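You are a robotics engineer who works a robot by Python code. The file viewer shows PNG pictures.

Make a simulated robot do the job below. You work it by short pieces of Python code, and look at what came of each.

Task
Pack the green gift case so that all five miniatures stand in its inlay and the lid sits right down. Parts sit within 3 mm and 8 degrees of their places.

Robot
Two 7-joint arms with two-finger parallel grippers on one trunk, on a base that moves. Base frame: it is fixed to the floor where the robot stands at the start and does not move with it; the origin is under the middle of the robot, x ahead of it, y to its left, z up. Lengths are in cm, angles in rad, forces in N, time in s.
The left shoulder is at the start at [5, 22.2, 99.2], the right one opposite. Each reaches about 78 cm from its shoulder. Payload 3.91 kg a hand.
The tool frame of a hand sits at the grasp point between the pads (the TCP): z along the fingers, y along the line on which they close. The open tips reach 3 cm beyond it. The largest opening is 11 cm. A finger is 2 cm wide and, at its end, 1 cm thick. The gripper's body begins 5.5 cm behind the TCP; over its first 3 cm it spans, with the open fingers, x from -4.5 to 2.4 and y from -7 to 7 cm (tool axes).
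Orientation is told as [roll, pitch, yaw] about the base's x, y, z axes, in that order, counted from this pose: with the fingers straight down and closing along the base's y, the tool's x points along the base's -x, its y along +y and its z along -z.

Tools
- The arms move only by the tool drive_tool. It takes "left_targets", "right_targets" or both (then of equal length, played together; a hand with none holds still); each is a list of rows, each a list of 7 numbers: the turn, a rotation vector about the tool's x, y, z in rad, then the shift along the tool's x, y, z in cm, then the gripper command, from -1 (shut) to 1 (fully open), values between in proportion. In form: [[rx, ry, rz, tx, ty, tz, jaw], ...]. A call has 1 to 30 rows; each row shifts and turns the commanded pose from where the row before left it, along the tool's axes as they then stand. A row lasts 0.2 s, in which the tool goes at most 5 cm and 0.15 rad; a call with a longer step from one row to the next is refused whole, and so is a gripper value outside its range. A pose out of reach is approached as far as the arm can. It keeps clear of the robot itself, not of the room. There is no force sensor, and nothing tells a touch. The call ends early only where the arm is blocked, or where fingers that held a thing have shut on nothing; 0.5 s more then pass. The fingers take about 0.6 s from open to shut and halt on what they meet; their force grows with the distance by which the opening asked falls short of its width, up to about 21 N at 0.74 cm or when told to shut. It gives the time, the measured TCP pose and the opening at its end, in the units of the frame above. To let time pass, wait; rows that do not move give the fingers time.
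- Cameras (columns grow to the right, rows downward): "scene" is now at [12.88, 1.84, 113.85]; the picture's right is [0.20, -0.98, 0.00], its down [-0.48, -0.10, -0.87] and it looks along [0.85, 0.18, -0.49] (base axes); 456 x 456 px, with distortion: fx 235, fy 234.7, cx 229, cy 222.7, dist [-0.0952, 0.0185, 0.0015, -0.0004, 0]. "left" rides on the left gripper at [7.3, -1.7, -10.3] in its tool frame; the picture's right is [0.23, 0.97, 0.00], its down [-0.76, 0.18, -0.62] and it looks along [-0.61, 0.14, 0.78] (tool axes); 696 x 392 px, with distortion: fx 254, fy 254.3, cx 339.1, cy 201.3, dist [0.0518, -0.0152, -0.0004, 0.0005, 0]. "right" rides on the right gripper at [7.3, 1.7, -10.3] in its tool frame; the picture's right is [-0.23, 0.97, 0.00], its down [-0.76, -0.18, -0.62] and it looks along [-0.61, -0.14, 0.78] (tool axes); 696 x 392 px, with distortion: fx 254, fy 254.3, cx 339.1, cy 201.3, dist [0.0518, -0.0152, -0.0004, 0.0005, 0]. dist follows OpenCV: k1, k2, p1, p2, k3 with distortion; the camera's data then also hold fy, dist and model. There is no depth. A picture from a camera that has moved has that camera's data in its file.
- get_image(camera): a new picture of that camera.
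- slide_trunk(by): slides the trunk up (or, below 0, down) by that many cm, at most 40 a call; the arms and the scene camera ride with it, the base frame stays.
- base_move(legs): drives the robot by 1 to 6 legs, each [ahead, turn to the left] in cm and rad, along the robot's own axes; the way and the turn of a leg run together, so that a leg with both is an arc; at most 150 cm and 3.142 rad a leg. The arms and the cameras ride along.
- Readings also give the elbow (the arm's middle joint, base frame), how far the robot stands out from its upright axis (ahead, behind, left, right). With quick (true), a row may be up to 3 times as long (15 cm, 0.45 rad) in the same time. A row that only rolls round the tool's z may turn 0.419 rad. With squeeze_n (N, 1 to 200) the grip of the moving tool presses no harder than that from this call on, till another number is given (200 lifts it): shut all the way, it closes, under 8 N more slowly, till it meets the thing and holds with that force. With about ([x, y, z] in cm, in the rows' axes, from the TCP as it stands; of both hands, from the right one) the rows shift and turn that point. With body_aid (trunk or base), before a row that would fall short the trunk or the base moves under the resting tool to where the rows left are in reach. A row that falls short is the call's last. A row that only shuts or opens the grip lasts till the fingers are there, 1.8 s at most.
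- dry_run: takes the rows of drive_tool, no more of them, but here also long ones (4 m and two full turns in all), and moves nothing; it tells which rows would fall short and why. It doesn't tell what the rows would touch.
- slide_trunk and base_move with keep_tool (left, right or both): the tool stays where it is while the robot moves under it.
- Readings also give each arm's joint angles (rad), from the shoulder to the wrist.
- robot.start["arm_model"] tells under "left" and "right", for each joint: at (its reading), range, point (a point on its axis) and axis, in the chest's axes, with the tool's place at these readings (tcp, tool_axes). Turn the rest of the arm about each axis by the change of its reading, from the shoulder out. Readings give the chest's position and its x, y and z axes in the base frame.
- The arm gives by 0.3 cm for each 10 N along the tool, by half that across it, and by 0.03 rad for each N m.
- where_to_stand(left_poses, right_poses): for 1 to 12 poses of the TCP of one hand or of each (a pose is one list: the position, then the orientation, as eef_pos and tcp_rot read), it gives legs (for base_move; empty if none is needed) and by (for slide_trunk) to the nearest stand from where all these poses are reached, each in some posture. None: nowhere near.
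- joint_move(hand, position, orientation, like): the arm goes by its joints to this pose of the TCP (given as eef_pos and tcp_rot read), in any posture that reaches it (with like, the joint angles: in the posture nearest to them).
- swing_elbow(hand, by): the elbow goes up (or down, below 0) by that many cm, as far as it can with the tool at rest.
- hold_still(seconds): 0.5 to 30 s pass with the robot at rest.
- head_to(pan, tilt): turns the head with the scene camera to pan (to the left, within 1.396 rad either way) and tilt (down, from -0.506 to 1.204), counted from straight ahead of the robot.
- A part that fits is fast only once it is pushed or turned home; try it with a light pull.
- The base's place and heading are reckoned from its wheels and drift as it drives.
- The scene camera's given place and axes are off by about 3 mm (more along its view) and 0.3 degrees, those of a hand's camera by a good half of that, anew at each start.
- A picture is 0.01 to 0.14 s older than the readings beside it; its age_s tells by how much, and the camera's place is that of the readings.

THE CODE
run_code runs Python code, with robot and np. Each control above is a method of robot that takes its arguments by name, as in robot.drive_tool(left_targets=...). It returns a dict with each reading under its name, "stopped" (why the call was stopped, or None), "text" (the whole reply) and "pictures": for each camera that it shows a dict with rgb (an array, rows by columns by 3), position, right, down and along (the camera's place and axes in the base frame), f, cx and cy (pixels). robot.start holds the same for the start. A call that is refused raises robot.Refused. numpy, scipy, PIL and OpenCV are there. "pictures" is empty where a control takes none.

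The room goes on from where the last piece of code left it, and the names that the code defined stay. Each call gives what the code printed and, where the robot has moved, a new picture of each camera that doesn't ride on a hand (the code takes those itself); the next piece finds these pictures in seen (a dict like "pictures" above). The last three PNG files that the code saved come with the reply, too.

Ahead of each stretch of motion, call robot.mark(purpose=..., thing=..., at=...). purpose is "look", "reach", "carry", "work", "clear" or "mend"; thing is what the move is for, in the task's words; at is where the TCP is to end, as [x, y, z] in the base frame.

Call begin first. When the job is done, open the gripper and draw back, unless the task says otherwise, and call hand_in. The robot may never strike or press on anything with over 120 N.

Request:
begin()

```text
The code runs in /workdir/runs/start0.
t: 0.0
left_eef_pos: [43.14, 36.62, 103.35]
left_tcp_rot: [-0.001, -0.001, -0.001]
left_gripper_width: 11.0
left_joint angles: [-0.457, 2.302, 0.651, 1.428, 2.203, -1.709, 0.302]
left_elbow: [15.68, 43.61, 117.0]
right_eef_pos: [46.97, -9.92, 105.67]
right_tcp_rot: [0.0, -0.002, -0.001]
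right_gripper_width: 11.0
right_joint angles: [2.012, 0.335, -1.391, 1.199, -1.271, 2.011, -2.171]
right_elbow: [31.11, -30.15, 111.87]
trunk travel left (down, up): [-23.4, 24.8]
robot x, y, heading: [-0.21, -0.18, -0.005]
stands out: [51.7, 29.3, 50.6, 37.0]
chest position: [-0.05, -0.0, 99.19]
chest axes: [[1.0, 0.0, 0.0], [0.0, 1.0, 0.0], [0.0, 0.0, 1.0]]
head pan, tilt: [0.204, 0.511]
at 0 s; pictures: scene
```

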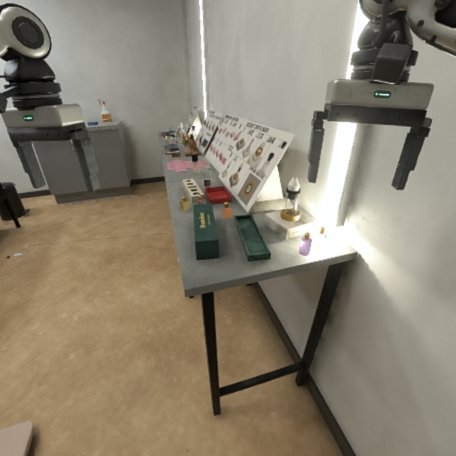

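```python
from PIL import Image
import cv2
print(robot.start.keys())
print(robot.start['arm_model'])
def grab(c):
    r=robot.get_image(camera=c); return r['pictures'][c]
P={}
for c in ['scene','left','right']:
    P[c]=grab(c); print(c,{k:v for k,v in P[c].items() if k!='rgb'})
def save(p,name,box=None,s=1):
    im=Image.fromarray(p['rgb'] if isinstance(p,dict) else p)
    if box: im=im.crop(box)
    im=im.resize((int(im.width*s),int(im.height*s)),Image.BICUBIC); im.save(name)
save(P['scene'],'a.png',(150,140,370,310),5)
save(P['left'],'b.png',s=1.5);save(P['right'],'c.png',s=1.5)
```

```text
dict_keys(['stopped', 'text', 't', 'left_eef_pos', 'left_tcp_rot', 'left_gripper_width', 'left_joint angles', 'left_elbow', 'right_eef_pos', 'right_tcp_rot', 'right_gripper_width', 'right_joint angles', 'right_elbow', 'trunk travel left (down, up)', 'robot x, y, heading', 'stands out', 'chest position', 'chest axes', 'head pan, tilt', 'pictures', 'arm_model'])
{'left': {'at': [-0.45675, 2.30174, 0.65031, 1.42855, 2.20295, -1.70868, 0.30264], 'range': [[-1.15192, 2.96706], [-0.40143, 2.56563], [-2.56563, 2.56563], [0.03491, 2.51327], [-2.86234, 2.86234], [-2.00713, 2.00713], [-3.00197, 3.00197]], 'point': [[5.0, 15.78, 0.0], [5.0, 22.22, 0.0], [7.63, 28.87, 5.35], [15.59, 43.57, 17.94], [24.63, 42.45, 20.38], [43.15, 36.68, 23.08], [43.15, 36.68, 17.58]], 'axis': [[0.0, -1.0, 0.0], [0.8975, 0.0, -0.4411], [-0.2945, -0.7445, -0.5992], [0.2819, 0.5314, -0.7988], [-0.9456, 0.2945, -0.1378], [-0.2973, -0.9548, -0.0004], [-0.0004, -0.0003, 1.0]], 'slides': [False, False, False, False, False, False, False], 'tcp': [43.16, 36.68, 4.08], 'tool_axes': [[-1.0, -0.0008, -0.0004], [-0.0008, 1.0, 0.0003], [0.0004, 0.0003, -1.0]]}, 'right': {'at': [2.01289, 0.33458, -1.39155, 1.19904, -1.27043,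 2.00992, -2.17102], 'range': [[-1.15192, 2.96706], [-0.40143, 2.56563], [-2.56563, 2.56563], [0.03491, 2.51327], [-2.86234, 2.86234], [-2.00713, 2.00713], [-3.00197, 3.00197]], 'point': [[5.0, -15.78, 0.0], [5.0, -22.22, 0.0], [12.62, -25.16, 3.61], [30.84, -30.14, 12.62], [36.98, -24.54, 17.08], [46.99, -9.92, 25.42], [46.99, -9.91, 19.92]], 'axis': [[0.0, -1.0, 0.0], [0.4278, 0.0, -0.9039], [0.8538, -0.3283, 0.4041], [-0.4739, -0.1685, 0.8643], [0.5111, 0.7467, 0.4257], [-0.8252, 0.5648, 0.0], [0.0004, 0.0005, -1.0]], 'slides': [False, False, False, False, False, False, False], 'tcp': [47.0, -9.91, 6.42], 'tool_axes': [[-1.0, 0.0, -0.0004], [0.0, 1.0, 0.0005], [0.0004, 0.0005, -1.0]]}}
scene {'position': array([ 12.88,   1.84, 113.85]), 'right': array([ 0.2034, -0.9791,  0.    ]), 'down': array([-0.4794, -0.0996, -0.8719]), 'along': array([ 0.8537,  0.1774, -0.4896]), 'f': 235.0, 'cx': 229.0, 'cy': 222.7, 'fy': 234.7, 'dist': array([-0.0952,  0.0185,  0.0015, -0.0004,  0.    ]), 'model': 'radial', 'age_s': 0.038}
left {'position': array([ 35.88,  34.86, 113.69]), 'right': array([-0.2277,  0.9738,  0.0011]), 'down': array([0.7616, 0.1774, 0.6233]), 'along': array([ 0.6067,  0.1427, -0.782 ]), 'f': 254.0, 'cx': 339.1, 'cy': 201.3, 'fy': 254.3, 'dist': array([ 0.0518, -0.0152, -0.0004,  0.0005,  0.    ]), 'model': 'radial', 'age_s': 0.045}
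right {'position': array([ 39.64,  -8.28, 115.93]), 'right': array([0.2283, 0.9736, 0.0014]), 'down': array([ 0.762 , -0.1795,  0.6222]), 'along': array([ 0.606 , -0.141 , -0.7828]), 'f': 254.0, 'cx': 339.1, 'cy': 201.3, 'fy': 254.3, 'dist': array([ 0.0518, -0.0152, -0.0004,  0.0005,  0.    ]), 'model': 'radial', 'age_s': 0.048}
at 0 s; pictures: a.png, b.png, c.png
```

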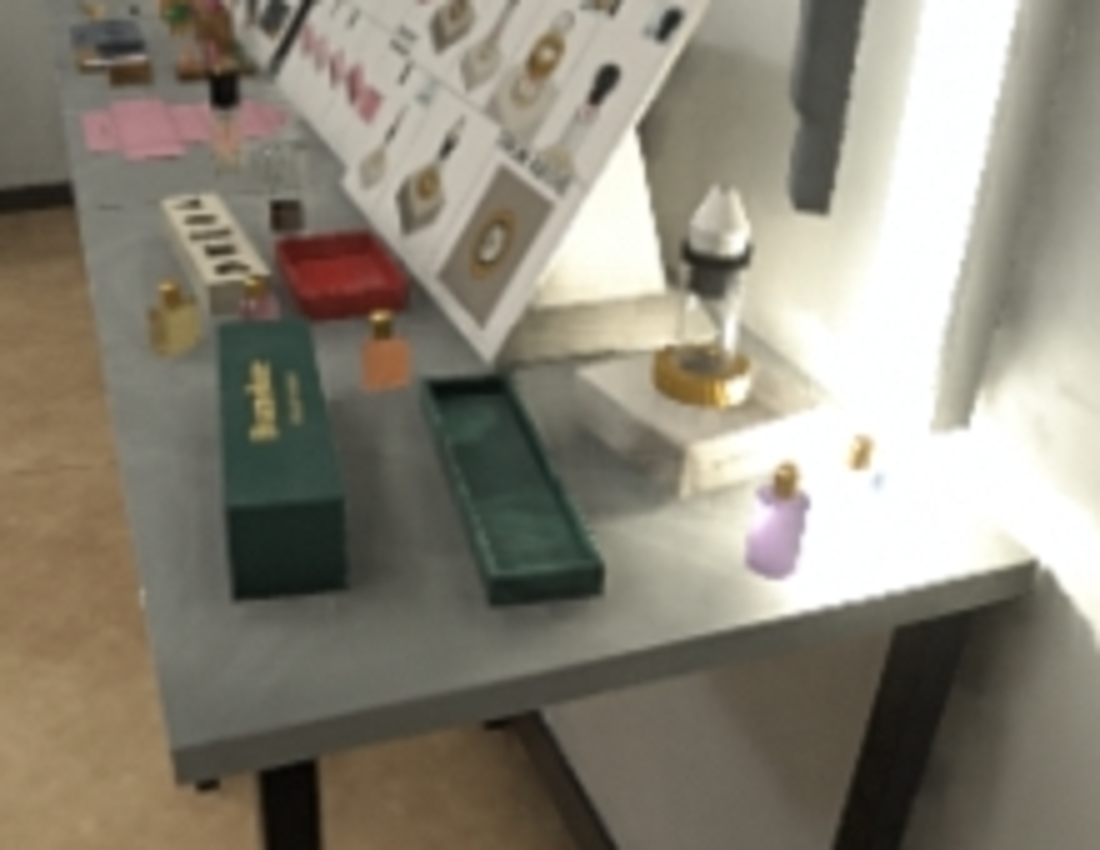

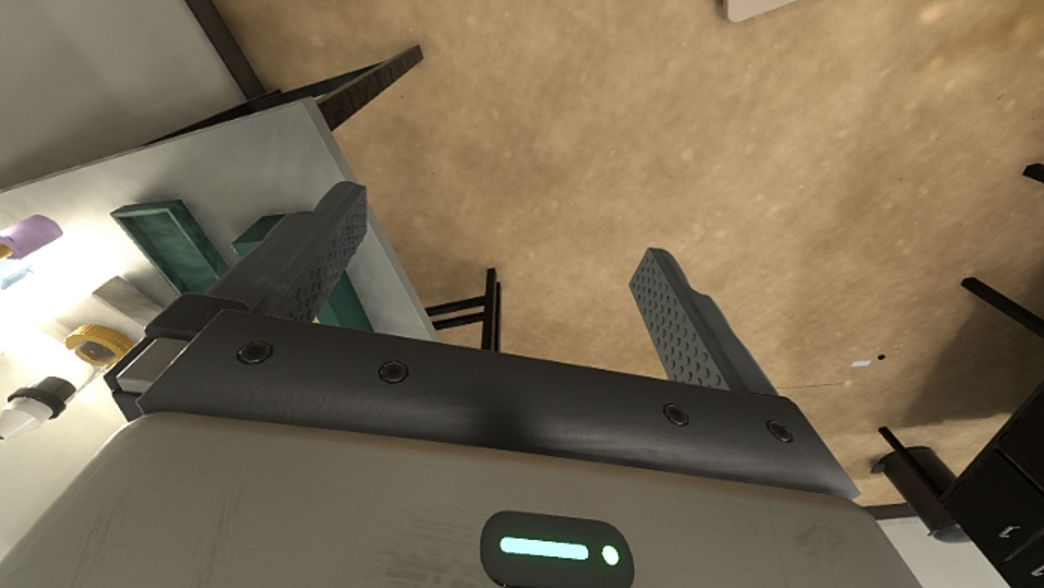

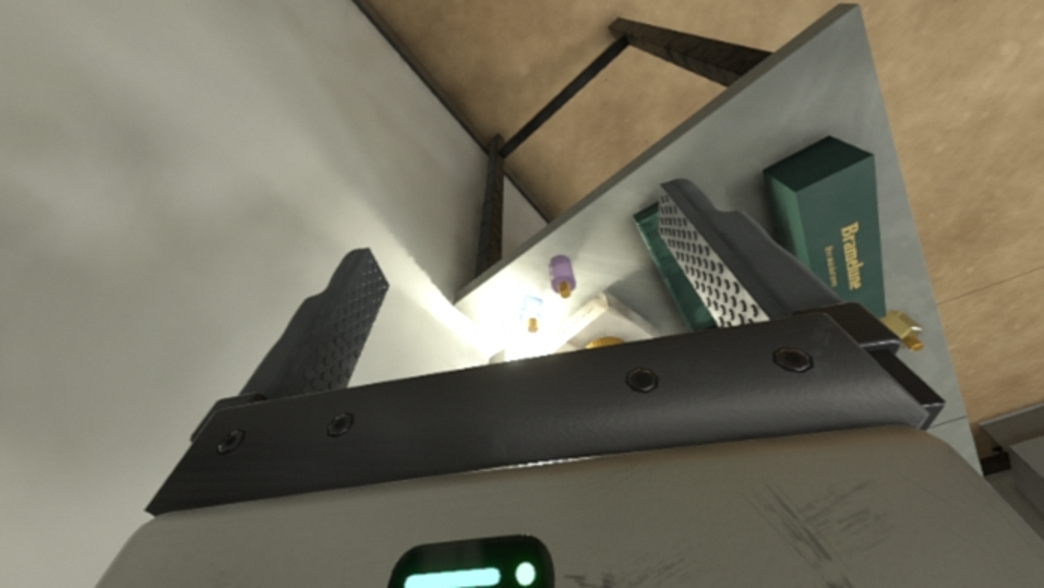

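```python
def Kof(p): return np.array([[p['f'],0,p['cx']],[0,p.get('fy',p['f']),p['cy']],[0,0,1.]])
def Rof(p):
    R=np.stack([p['right'],p['down'],p['along']],1); U,_,V=np.linalg.svd(R); return U@V
def ray(p,u,v):
    x=cv2.undistortPointsIter(np.array([[[u,v]]],float),Kof(p),np.array(p['dist'],float),None,None,(3,100,1e-9))[0,0]
    d=Rof(p)@np.array([x[0],x[1],1.]); return np.array(p['position'],float),d/np.linalg.norm(d)
def onz(p,u,v,z):
    o,d=ray(p,u,v); return o+d*(z-o[2])/d[2]
def proj(p,X):
    X=np.atleast_2d(np.array(X,float)); Xc=(X-p['position'])@Rof(p)
    return cv2.projectPoints(Xc,np.zeros(3),np.zeros(3),Kof(p),np.array(p['dist'],float))[0][:,0]
def tri(*obs):
    A=np.zeros((3,3));b=np.zeros(3);rs=[]
    for p,u,v in obs:
        o,d=ray(p,u,v);M=np.eye(3)-np.outer(d,d);A+=M;b+=M@o;rs.append((o,M))
    X=np.linalg.solve(A,b); return X.round(2),[round(float(np.linalg.norm(M@(X-o))),2) for o,M in rs]
np.set_printoptions(precision=3,suppress=True,linewidth=150)
S=P['scene'];L=P['left'];R_=P['right']
sc=lambda x,y:(S,150+x/5-.4,140+y/5-.4)
l=lambda x,y:(L,x/1.5,y/1.5)
r=lambda x,y:(R_,x/1.5,y/1.5)
print('near left corner',tri(sc(172,752),l(312,97),r(858,5)))
print('near right corner',tri(sc(1035,560),r(455,302)))
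print('purple cap',tri(sc(786,468),r(565,292)))
print('blue cap',tri(sc(862,440),r(532,328)))
print('lid top near corner',tri(sc(228,508),r(873,154)),tri(sc(343,498),r(797,191)))
print('yellow cap',tri(sc(168,288),r(915,345)))
print('tray',tri(sc(603,563),l(111,213),r(634,216)))
save(S,'a.png',s=2.5)
```

```text
near left corner (array([47.36, 19.37, 75.44]), [0.39, 0.42, 0.08])
near right corner (array([ 67.98, -21.72,  77.37]), [0.26, 0.26])
purple cap (array([65.61, -7.61, 82.7 ]), [0.39, 0.39])
blue cap (array([ 70.6 , -12.19,  82.03]), [0.41, 0.41])
lid top near corner (array([57.47, 19.37, 82.08]), [0.14, 0.14]) (array([59.52, 14.11, 82.02]), [0.17, 0.17])
yellow cap (array([85.78, 33.71, 80.47]), [0.22, 0.22])
tray (array([61.14,  1.1 , 78.36]), [0.56, 0.26, 0.76])
at 0 s; pictures: a.png
```

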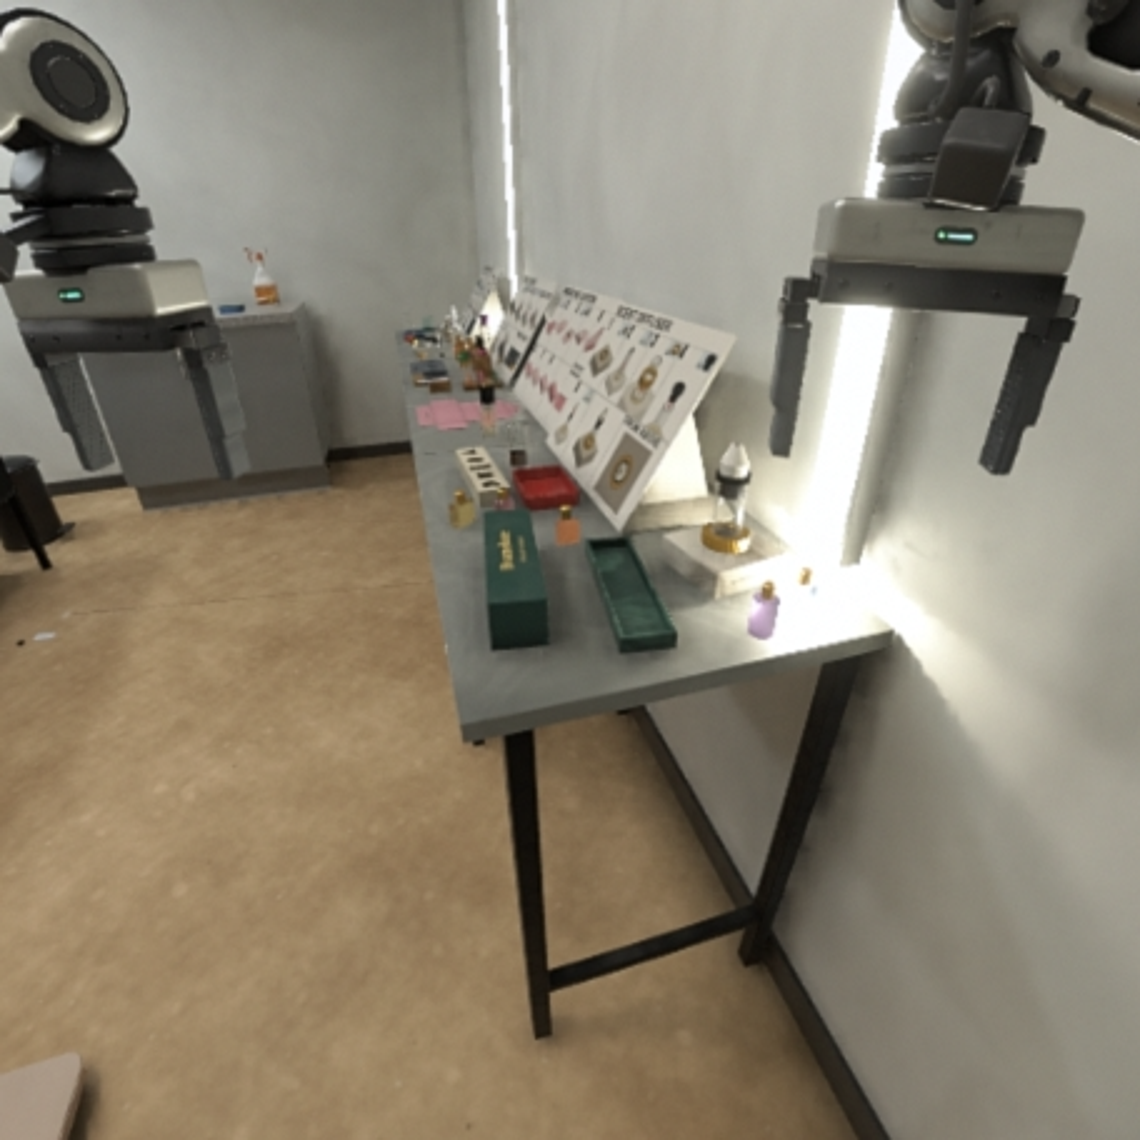

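```python
def topview(p,z,x0,x1,y0,y1,s=10,name='a.png',grid=10):
    xs=np.arange(x1,x0,-1/s); ys=np.arange(y1,y0,-1/s)
    X,Y=np.meshgrid(xs,ys,indexing='ij')
    W=np.stack([X.ravel(),Y.ravel(),np.full(X.size,z)],1)
    Xc=(W-p['position'])@Rof(p); a=Xc[:,0]/Xc[:,2]; b=Xc[:,1]/Xc[:,2]
    k1,k2,p1,p2,k3=p['dist']; r2=a*a+b*b; f=1+k1*r2+k2*r2*r2
    u=(a*f+2*p1*a*b+p2*(r2+2*a*a))*p['f']+p['cx']; v=(b*f+p1*(r2+2*b*b)+2*p2*a*b)*p['fy']+p['cy']
    bad=(Xc[:,2]<=0)|(r2>3); u[bad]=-10
    im=cv2.remap(p['rgb'],u.reshape(X.shape).astype('f4'),v.reshape(X.shape).astype('f4'),cv2.INTER_CUBIC)
    if grid:
        ov=im.copy()
        for x in np.arange(np.ceil(x0/grid)*grid,x1,grid):
            i=int(round((x1-x)*s)); cv2.line(ov,(0,i),(im.shape[1],i),(0,255,255),1); cv2.putText(ov,'%g'%x,(2,i-2),0,.45,(255,0,0),1);cv2.putText(im,'%g'%x,(2,i-2),0,.45,(255,0,0),1)
        for y in np.arange(np.ceil(y0/grid)*grid,y1,grid):
            j=int(round((y1-y)*s)); cv2.line(ov,(j,0),(j,im.shape[0]),(0,255,255),1); cv2.putText(ov,'%g'%y,(j+2,12),0,.45,(255,0,0),1);cv2.putText(im,'%g'%y,(j+2,12),0,.45,(255,0,0),1)
        im=cv2.addWeighted(im,.7,ov,.3,0)
    if name: Image.fromarray(im).save(name)
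    return im
topview(S,75.7,40,150,-30,70,9,'a.png');
topview(S,0,-20,260,-60,220,3.5,'b.png',20);
topview(L,0,-60,220,-60,220,3.5,'c.png',20);
for n,(x,y) in dict(corner=(172,752),far=(62,100),rc=(1035,560),lid1=(233,598),lid2=(345,590),tr1=(490,603),tr2=(603,593),purple=(772,565),orange=(385,388),yellow=(172,350),inl=(210,320)).items():
    print(n,onz(*sc(x,y),75.7))
```

```text
corner [47.61  19.212 75.7  ]
far [153.388  75.9    75.7  ]
rc [ 70.566 -22.525  75.7  ]
lid1 [58.638 20.07  75.7  ]
lid2 [60.502 14.523 75.7  ]
tr1 [60.961  6.915 75.7  ]
tr2 [62.967  1.211 75.7  ]
purple [67.252 -7.762 75.7  ]
orange [83.039 17.265 75.7  ]
yellow [85.722 33.968 75.7  ]
inl [91.331 33.007 75.7  ]
at 0 s; pictures: a.png, b.png, c.png
```

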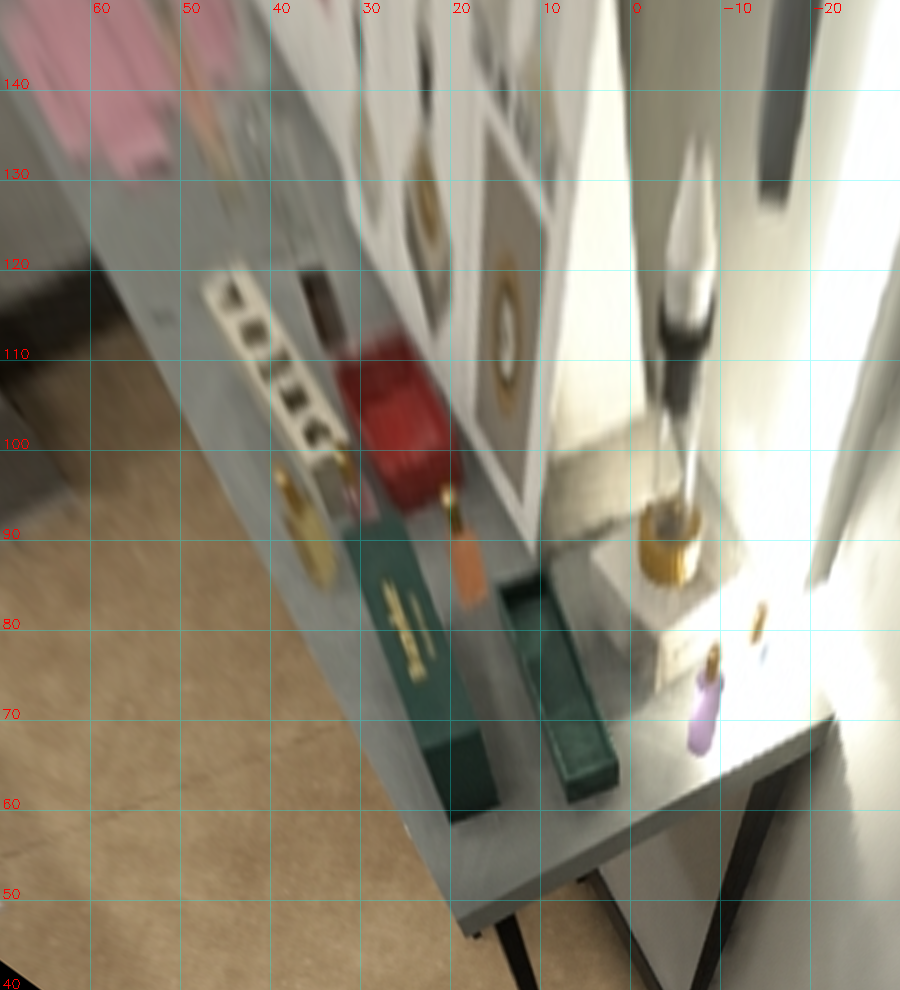

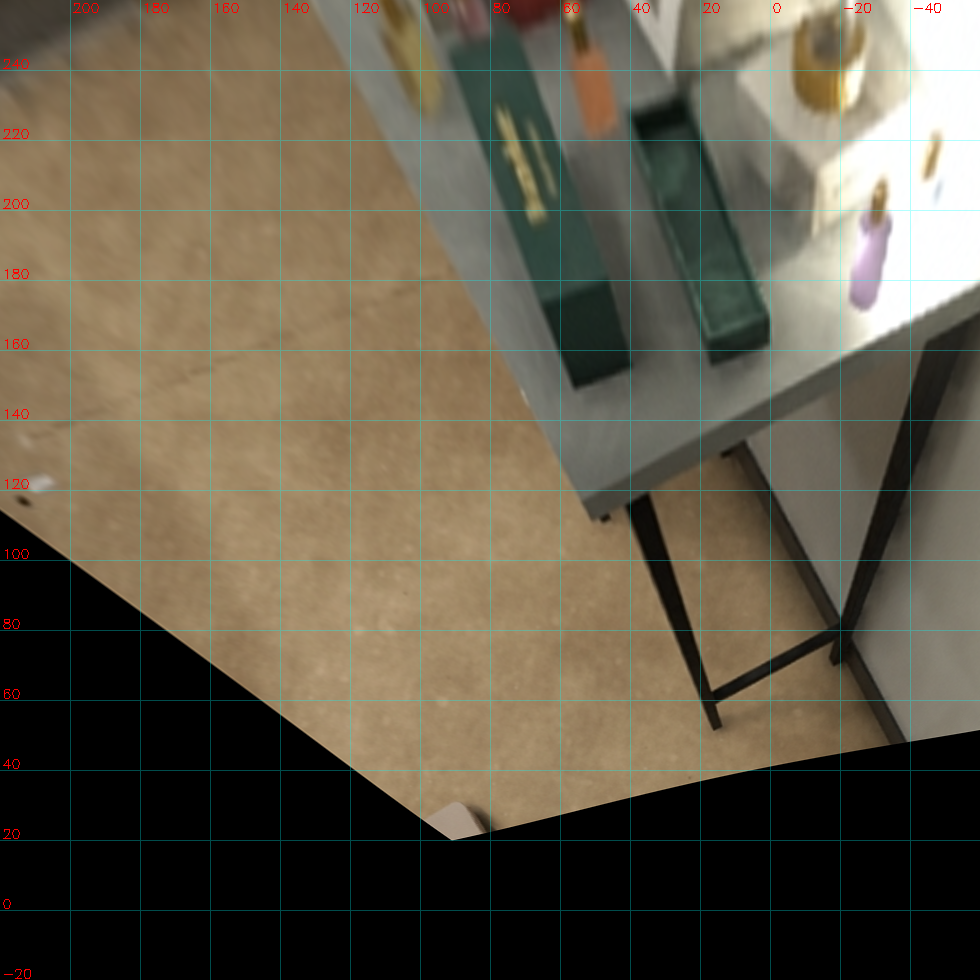

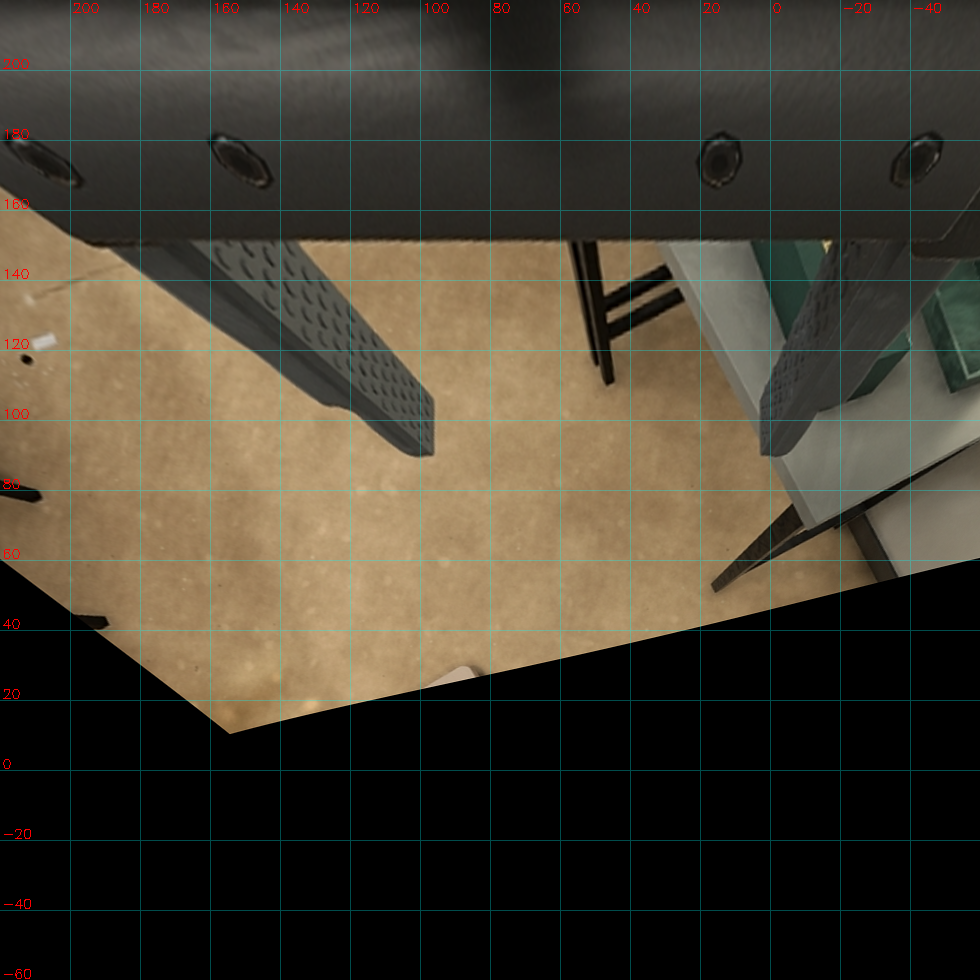

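```python
robot.mark(purpose='look',thing='the way to the front of the table',at=[43.1,36.6,103.3])
r0=robot.head_to(pan=1.0,tilt=0.7)
print(r0['text']); print(r0['pictures'].keys())
S1=grab('scene'); save(S1,'a.png',s=2)
topview(S1,0,-80,160,-20,220,4,'b.png',20);
```

```text
t: 1.5
left_eef_pos: [43.14, 36.62, 103.35]
left_tcp_rot: [-0.001, -0.001, -0.001]
left_gripper_width: 11.0
left_joint angles: [-0.457, 2.302, 0.651, 1.428, 2.203, -1.709, 0.302]
left_elbow: [15.68, 43.61, 117.0]
right_eef_pos: [46.97, -9.92, 105.67]
right_tcp_rot: [0.0, -0.002, -0.001]
right_gripper_width: 11.0
right_joint angles: [2.012, 0.335, -1.391, 1.199, -1.271, 2.011, -2.171]
right_elbow: [31.11, -30.15, 111.87]
trunk travel left (down, up): [-23.4, 24.8]
robot x, y, heading: [-0.21, -0.18, -0.005]
stands out: [51.7, 29.3, 50.6, 37.0]
chest position: [-0.05, -0.0, 99.19]
chest axes: [[1.0, 0.0, 0.0], [0.0, 1.0, 0.0], [0.0, 0.0, 1.0]]
head pan, tilt: [1.0, 0.702]
dict_keys([])
at 2 s; pictures: scene, a.png, b.png
```

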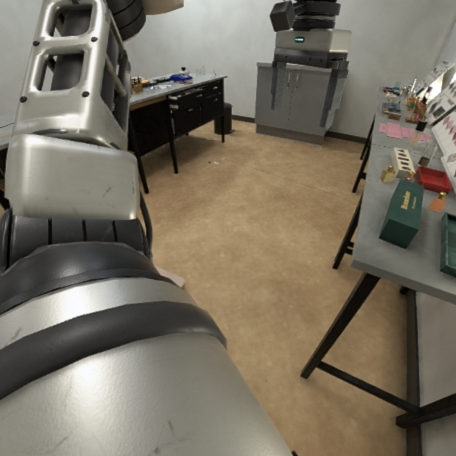

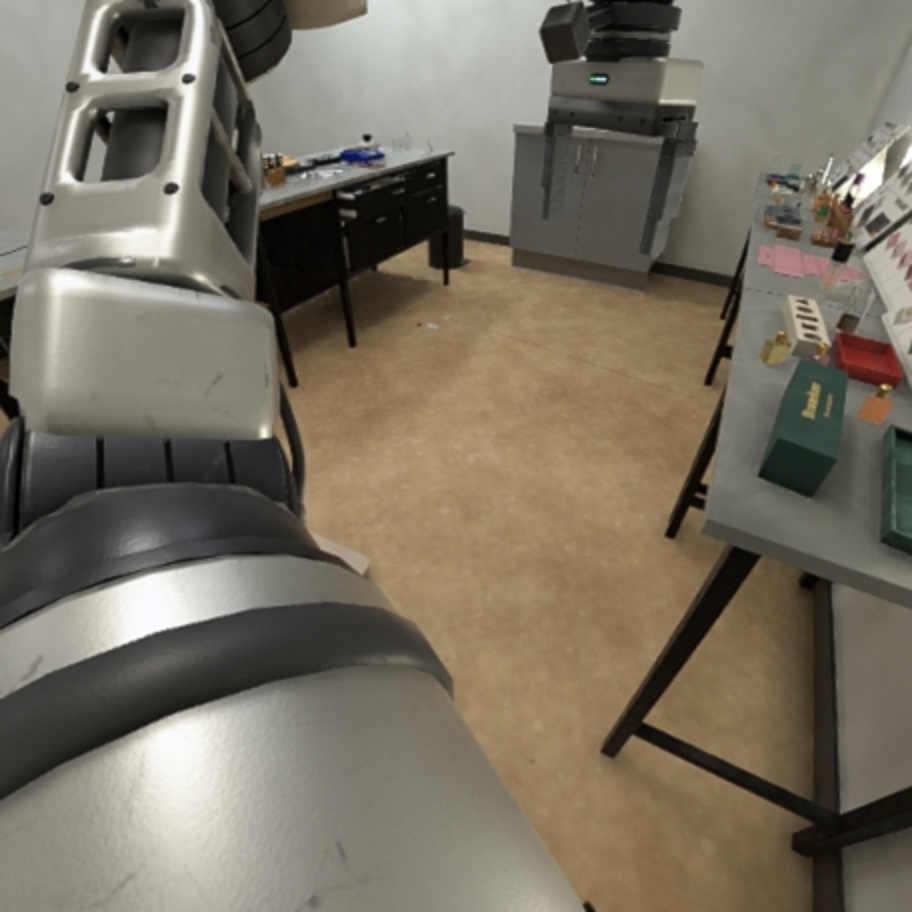

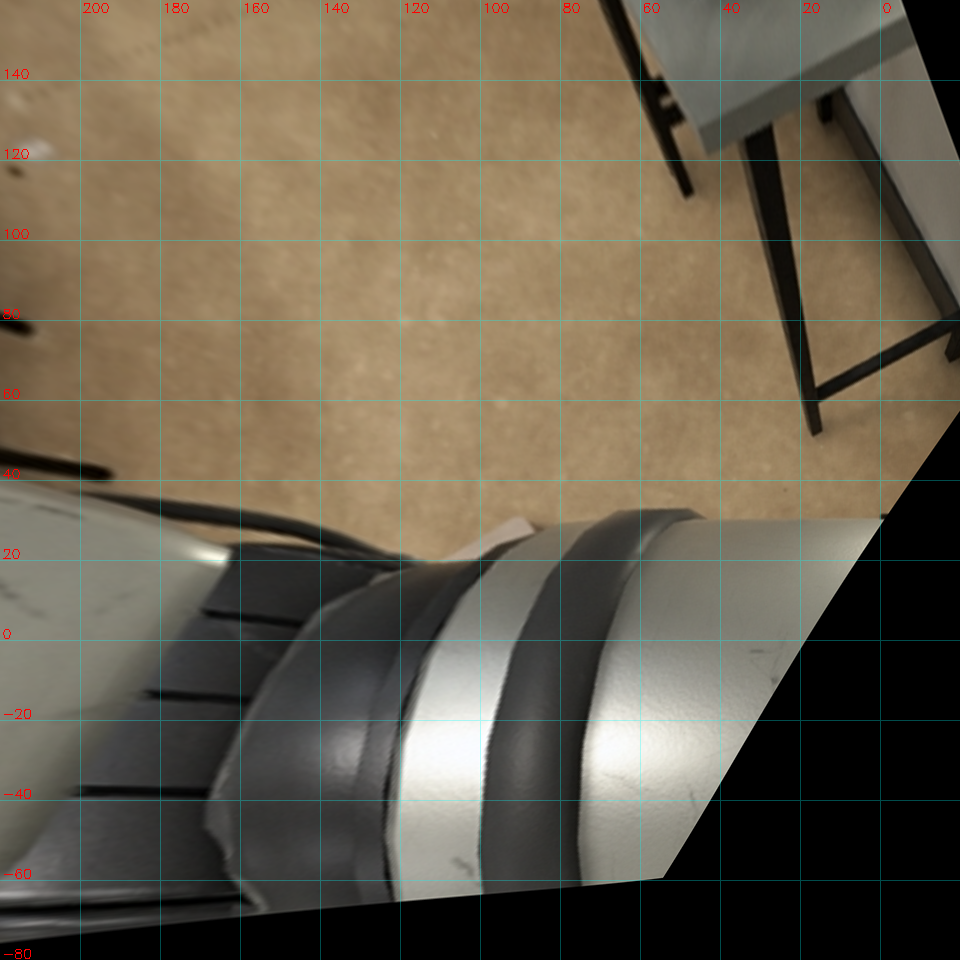

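```python
print(S1['position'])
print(tri((S,78/2.5,1055/2.5),(L,730/1.5,20/1.5),(S1,368/2,562/2)))
for uv in [(183.5,2),(183,7),(165,13),(146,13)]:
    o,d=ray(S1,*uv); print(uv,np.degrees(np.arctan2(d[1],d[0])),np.degrees(np.arcsin(d[2])))
save(S1,'a.png',(110,0,240,110),7)
save(S1,'b.png',(356,100,456,290),6)
save(L,'c.png',(440,0,696,120),4)
```

```text
[  8.58   7.14 112.18]
(array([29.83, 84.99,  5.09]), [0.2, 0.37, 0.55])
(183.5, 2) 65.72632265867732 5.615849338547208
(183, 7) 65.8927283465047 4.868691172151885
(165, 13) 69.3161636955678 3.996000825593617
(146, 13) 72.76425090552559 4.055039712193925
at 2 s; pictures: a.png, b.png, c.png
```

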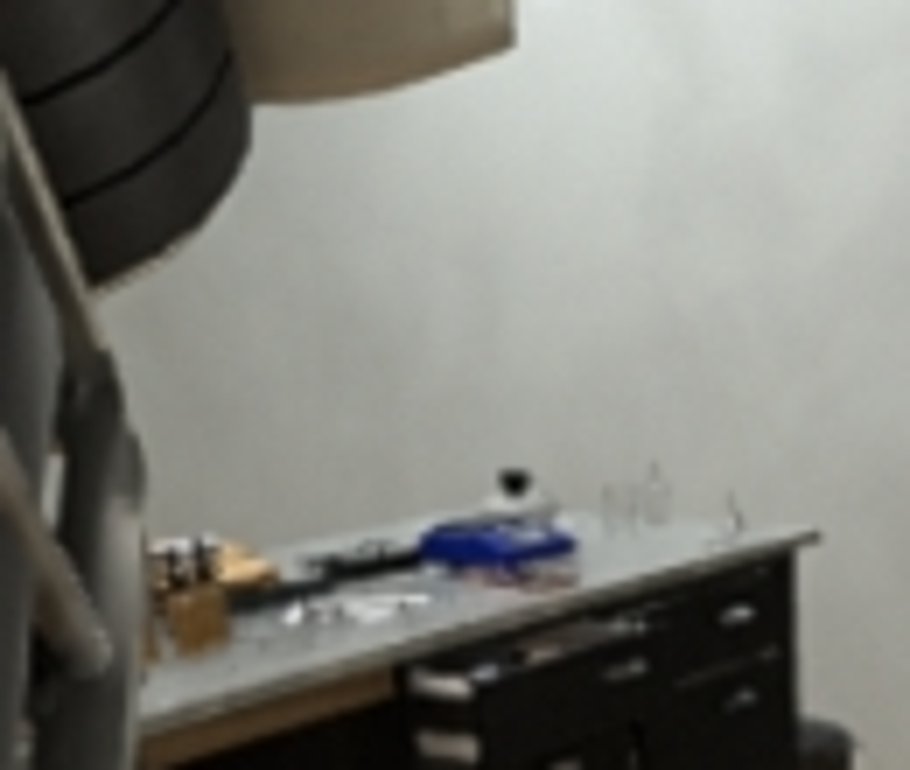

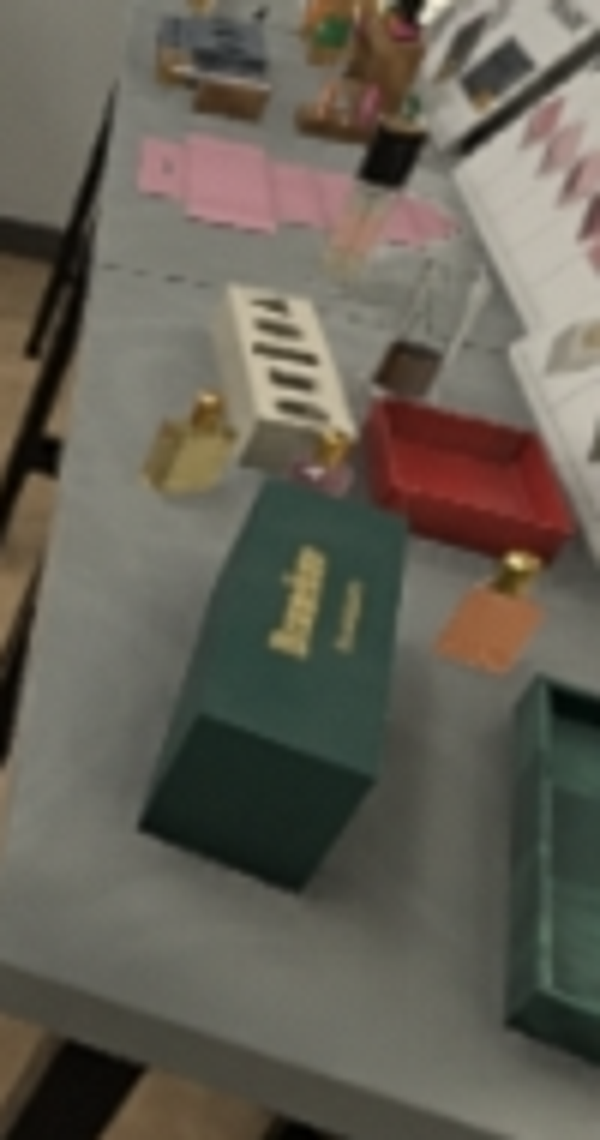

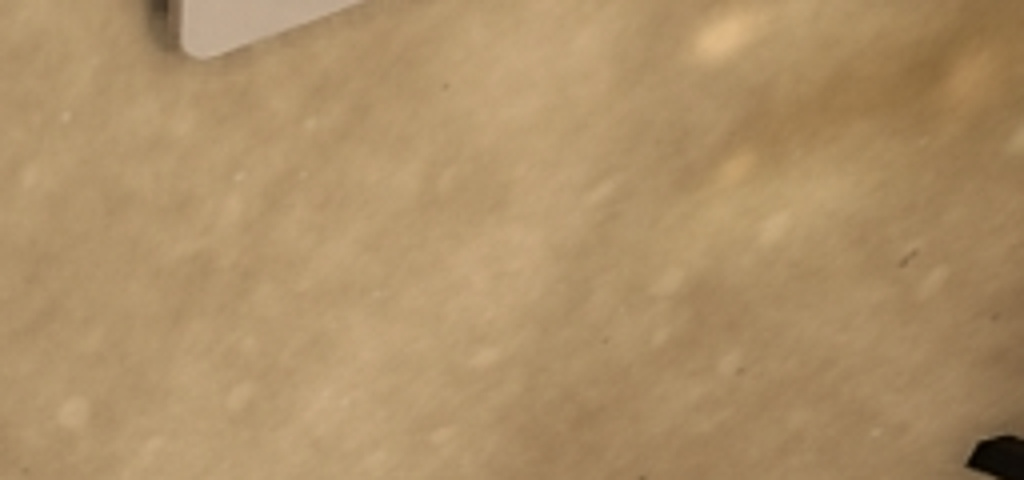

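```python
robot.mark(purpose='look',thing='the lane along the table',at=[47,-9.9,105.7])
r0=robot.head_to(pan=-0.35,tilt=0.9)
S2=grab('scene'); save(S2,'a.png',s=2); print(S2['position'])
```

```text
[ 11.1   -2.58 110.58]
at 3 s; pictures: scene, a.png
```

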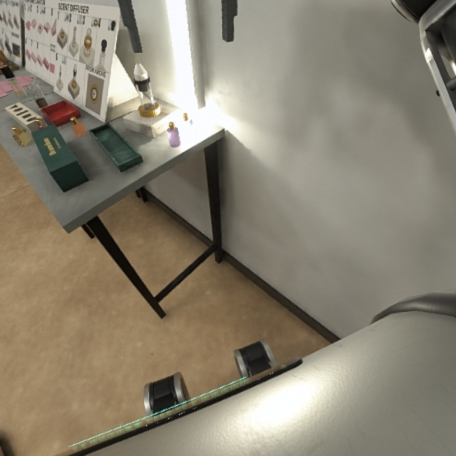

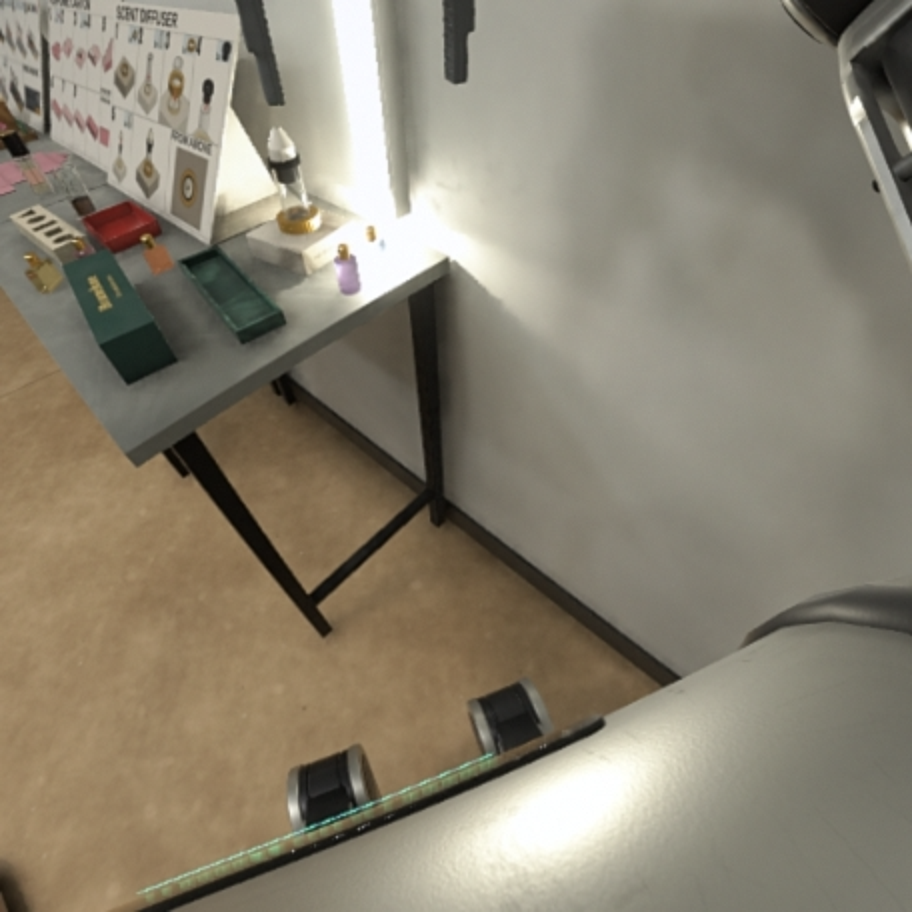

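```python
for uv in [(290,770),(358,745),(470,700),(530,680),(293,825),(548,725)]:
    print(uv,onz(S2,uv[0]/2,uv[1]/2,8),onz(S2,uv[0]/2,uv[1]/2,15))
print('leg',onz(S2,327/2,635/2,0),onz(S2,438/2,525/2,0),'skirt',onz(S2,660/2,685/2,0),onz(S2,446/2,515/2,0))
a0=np.radians(28.2);U=np.array([np.cos(a0),np.sin(a0),0]);W=np.array([np.sin(a0),-np.cos(a0),0]);O=np.array([47.6,19.2,0])
def uw(X): X=np.array(list(X)+[0])[:3]; return np.array([(X-O)@U,(X-O)@W,X[2]])
def xyz(u,w,z=0): return O+u*U+w*W+np.array([0,0,z])
print(uw(onz(S2,327/2,635/2,0)),uw(onz(S2,660/2,685/2,0)),uw(onz(S2,446/2,515/2,0)),uw([110,46]),uw([0,0]),uw([29.8,85]))
print('sign bottom corner',uw(onz(S,622/2.5,530/2.5,75.7)))
o,d=ray(S,737/2.5,335/2.5)
for t in [70,75,80,85,90]: print(uw(o+t*d))
o,d=ray(S,737/2.5,442/2.5)
for t in [65,70,75,80]: print(uw(o+t*d))
print(uw(onz(S,727/2.5,545/2.5,79)))
```

```text
(290, 770) [25.752 25.393  8.   ] [24.752 23.484 15.   ]
(358, 745) [25.808 12.283  8.   ] [24.804 11.269 15.   ]
(470, 700) [ 26.197 -10.608   8.   ] [ 25.167 -10.06   15.   ]
(530, 680) [ 25.481 -23.372   8.   ] [ 24.5   -21.953  15.   ]
(293, 825) [17.    26.328  8.   ] [16.597 24.355 15.   ]
(548, 725) [ 16.652 -23.176   8.   ] [ 16.273 -21.771  15.   ]
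leg [51.355 15.024  0.   ] [ 70.105 -18.357   0.   ] skirt [ 15.159 -51.4     0.   ] [ 72.262 -21.348   0.   ]
[1.336 5.455 0.   ] [-61.953  46.89    0.   ] [ 2.573 47.389  0.   ] [67.658  5.868  0.   ] [-51.023  -5.572   0.   ] [ 15.407 -66.401   0.   ]
sign bottom corner [31.907 27.247 75.7  ]
[ 20.274  35.194 104.25 ]
[ 24.494  37.787 103.564]
[ 28.714  40.38  102.878]
[ 32.934  42.973 102.193]
[ 37.153  45.566 101.507]
[13.346 32.458 94.383]
[17.357 35.04  92.886]
[21.368 37.622 91.389]
[25.38  40.204 89.891]
[18.104 36.1   79.   ]
at 3 s; pictures: none, as the robot has not moved
```

```python
from scipy.optimize import minimize, least_squares
def roll(legs,st=(-0.21,-0.18,-0.005),n=15):
    x,y,h=st;out=[]
    for a,t in legs:
        for i in range(n):
            x+=a/n*np.cos(h+t/n/2);y+=a/n*np.sin(h+t/n/2);h+=t/n;out.append((x,y,h))
    return np.array(out)
obs=[xyz(1,4),xyz(4,4),xyz(66,4.5)]+[xyz(u,-66) for u in np.arange(-30,16.1,2)]+[xyz(16,w) for w in np.arange(-100,-66,4)]
obs=np.array(obs)[:,:2]
def clear(tr):
    c=[]
    for x,y,h in tr:
        d=obs-[x,y];lx=d[:,0]*np.cos(h)+d[:,1]*np.sin(h);ly=-d[:,0]*np.sin(h)+d[:,1]*np.cos(h)
        dx=np.maximum(lx-26,-29.3-lx);dy=abs(ly)-26
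        c.append(np.hypot(np.maximum(dx,0),np.maximum(dy,0))+np.minimum(np.maximum(dx,dy),0))
    return np.array(c)
goal=np.r_[xyz(28,-26.5)[:2],np.radians(28.2-65)]
def cost(v):
    tr=roll(v.reshape(-1,2));e=tr[-1]-goal;c=clear(tr)
    return e[0]**2+e[1]**2+(40*e[2])**2+np.log(np.exp(-c*2).sum())/2+0.02*np.abs(v[::2]).sum()+0.3*np.abs(v[1::2]).sum()
res=minimize(cost,np.array([8,1.3,35,-.7,30,-.2,15,-1.0]),bounds=[(3,100),(-3,3)]*4)
legs=res.x.reshape(-1,2);tr=roll(legs);print(legs,tr[-1],goal,clear(tr)[:,:3].min(),clear(tr)[:,3:].min())
for p in tr[::5]: print(uw(p[:2])[:2],np.degrees(p[2])-28.2, uw(p[:2]+47*np.array([np.cos(p[2]),np.sin(p[2])])+10*np.array([np.sin(p[2]),-np.cos(p[2])]))[:2])
```

```text
[[ 3.     1.02 ]
 [71.067 -0.376]
 [ 3.     0.114]
 [ 7.914 -1.393]] [59.717 55.547 -0.639] [59.754 55.786 -0.642] 1.0201271644478105 0.024983508255644438
[-51.114  -5.424] -24.59067812978701 [-12.538  23.228]
[-50.152  -5.169] -5.111674290894985 [-4.23   8.979]
[-49.16   -5.249] 14.367329547997027 [-1.149 -7.224]
[-44.287  -7.863] 28.515750657991465 [  1.785 -21.514]
[-22.818 -17.842] 21.341840852395638 [ 24.598 -25.632]
[ -0.272 -25.061] 14.167931046799804 [ 47.746 -26.869]
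[ 18.502 -28.803] 8.864756415980512 [ 66.482 -26.165]
[ 19.487 -28.976] 11.04452248426735 [ 67.532 -28.165]
[ 20.465 -29.186] 13.224288552554196 [ 68.506 -30.203]
[ 21.756 -29.493] 9.648642980171484 [ 69.767 -27.512]
[ 24.366 -29.327] -16.948649154889438 [66.41 -6.06]
[ 26.626 -28.009] -43.54594128995036 [53.803 11.619]
at 3 s; pictures: none, as the robot has not moved
```

```python
goal=np.r_[xyz(32,-27)[:2],np.radians(28.2-63)]
def cost(v):
    tr=roll(v.reshape(-1,2));e=tr[-1]-goal;c=clear(tr)
    return e[0]**2+e[1]**2+(40*e[2])**2+np.log(np.exp(-c*1).sum())+0.02*np.abs(v[::2]).sum()+0.5*np.abs(v[1::2]).sum()
best=None
for x0 in [[4,1.45,45,-.96,35,0,5,-1.1],[4,1.6,40,-1.1,40,0,4,-1.1],[4,1.3,60,-.81,25,0,4,-1.1]]:
    res=minimize(cost,np.array(x0,float),bounds=[(0,100),(-3,3)]*4,method='SLSQP')
    legs=res.x.reshape(-1,2);tr=roll(legs);print(res.fun,legs.ravel(),tr[-1]-goal,clear(tr)[:,:3].min(),clear(tr)[:,3:].min())
    if best is None or res.fun<best.fun: best=res
legs=best.x.reshape(-1,2);tr=roll(legs)
for p,c in zip(tr[::4],clear(tr)[::4]): print(uw(p[:2])[:2],np.degrees(p[2])-28.2,c[:3].min(),c[3:].min())
```

```text
1.8704157441863438 [ 0.     1.234 51.015 -0.57  38.392 -0.377  0.    -0.89 ] [ 0.254 -0.193 -0.   ] 6.223452701242316 3.3184747493546842
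1.6258138470353907 [ 0.     1.049 20.072 -0.    68.938 -0.784  0.    -0.867] [ 0.28  -0.211 -0.   ] 5.995371544560292 3.351392924789306
1.75796996080647 [ 0.     1.22  78.509 -0.846 10.709 -0.     0.    -0.977] [ 0.257 -0.193 -0.   ] 6.039015561126 3.314570910797245
[-51.293  -5.513] -24.481163972524772 25.53399664685415 37.87283455204639
[-51.293  -5.513] -8.459904272362216 27.123678331679713 36.96144337582896
[-51.293  -5.513] 7.561355427800347 24.586644052167536 31.30593935990703
[-51.293  -5.513] 23.582615127962907 18.48186278543212 27.40963591277248
[-49.013  -6.915] 31.59323662670874 14.44498921561707 25.567544227688458
[-44.454  -9.719] 31.593219924037836 10.991190043516145 21.352799962678368
[-39.895 -12.523] 31.593203221366938 9.500314942235903 17.76193666218885
[-35.336 -15.328] 31.59318651869604 9.498650897929465 14.926907104115658
[-21.933 -22.304] 22.604836753455483 7.097644269472902 9.70040754211793
[ -4.347 -27.55 ] 10.620375967358367 5.995371544560292 8.113811654080452
[ 13.946 -29.031] -1.364084818738739 7.258625285993844 10.293037899588427
[ 32.147 -26.681] -13.348545604835838 10.350851489827669 7.2652602462368865
[ 32.147 -26.681] -26.59086644968359 14.035000440730819 3.351392924789306
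[ 32.147 -26.681] -39.83318729453134 15.590085558283803 8.284858946447454
[ 32.147 -26.681] -53.075508139379096 14.933407318442299 11.832618359288428
at 3 s; pictures: none, as the robot has not moved
```

```python
robot.mark(purpose='reach',thing='inlay',at=[96,25,105])
r0=robot.base_move(legs=[[0,1.049]]);print(r0['stopped'],r0['robot x, y, heading'])
L1=grab('left');R1=grab('right');S3=grab('scene');save(L1,'a.png',s=1.5);save(R1,'b.png',s=1.5)
```

```text
None [0.01, -0.06, 1.06]
at 7 s; pictures: scene, a.png, b.png
```

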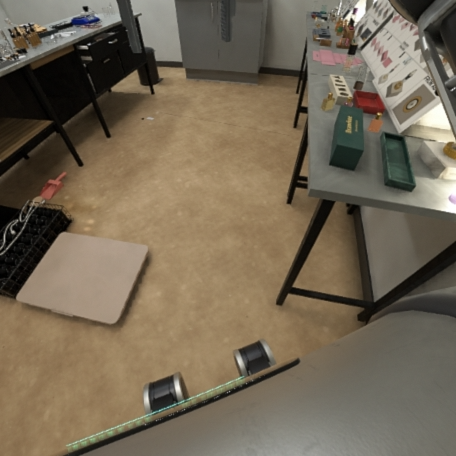

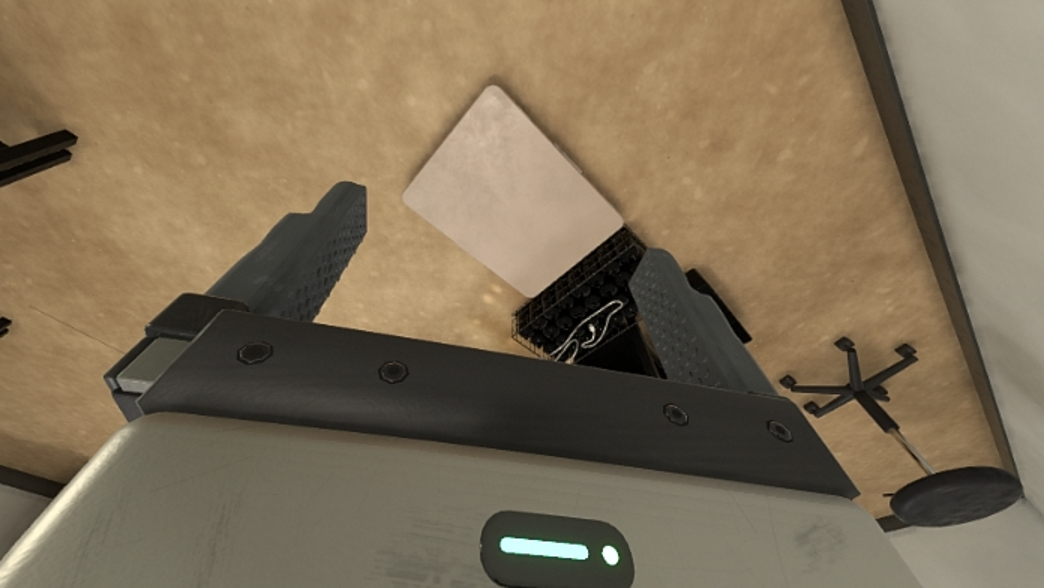

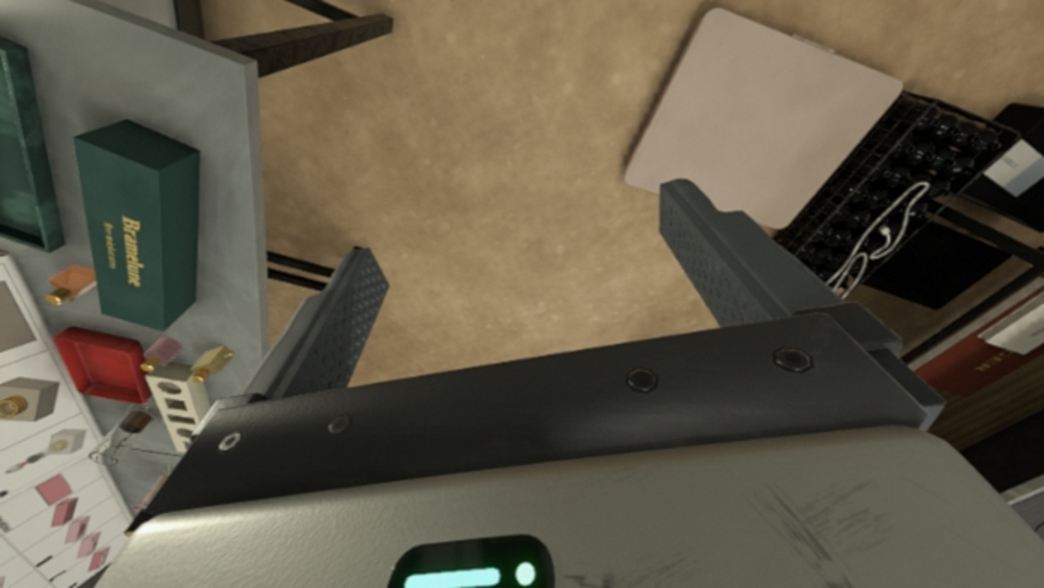

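```python
for a,b in [((S3,116,324),(R1,716/1.5,7/1.5)),((S3,149,246),(R1,625/1.5,182/1.5))]:
    X,e=tri(a,b);print(uw(X),e)
print(uw(onz(S3,279,304,0)))
st=tuple(r0['robot x, y, heading'])
def cost(v):
    tr=roll(v.reshape(-1,2),st);e=tr[-1]-goal;c=clear(tr)
    return e[0]**2+e[1]**2+(40*e[2])**2+np.log(np.exp(-c*1).sum())+0.02*np.abs(v[::2]).sum()+0.5*np.abs(v[1::2]).sum()
res=minimize(cost,np.array([20,0,69,-.79,0,-.87]),bounds=[(0,100),(-3,3)]*3,method='SLSQP')
legs=res.x.reshape(-1,2);tr=roll(legs,st);print(legs,clear(tr)[:,:3].min(),clear(tr)[:,3:].min())
```

```text
[-25.473 -64.629   5.33 ] [0.83, 0.83]
[ 15.655 -66.654   5.75 ] [0.41, 0.41]
[2.386 5.155 0.   ]
[[17.871 -0.   ]
 [70.959 -0.8  ]
 [ 0.    -0.868]] 6.0240485492097875 3.3506179602341897
at 7 s; pictures: none, as the robot has not moved
```

```python
r0=robot.base_move(legs=[[17.9,0],[71,-0.8]]);print(r0['stopped'],r0['robot x, y, heading'],uw(r0['robot x, y, heading'][:2]))
L2=grab('left');R2=grab('right');S4=grab('scene');save(R2,'a.png',s=1.5);save(S4,'b.png',s=2)
```

```text
None [63.28, 58.85, 0.255] [ 32.555 -27.534   0.   ]
at 12 s; pictures: scene, a.png, b.png
```

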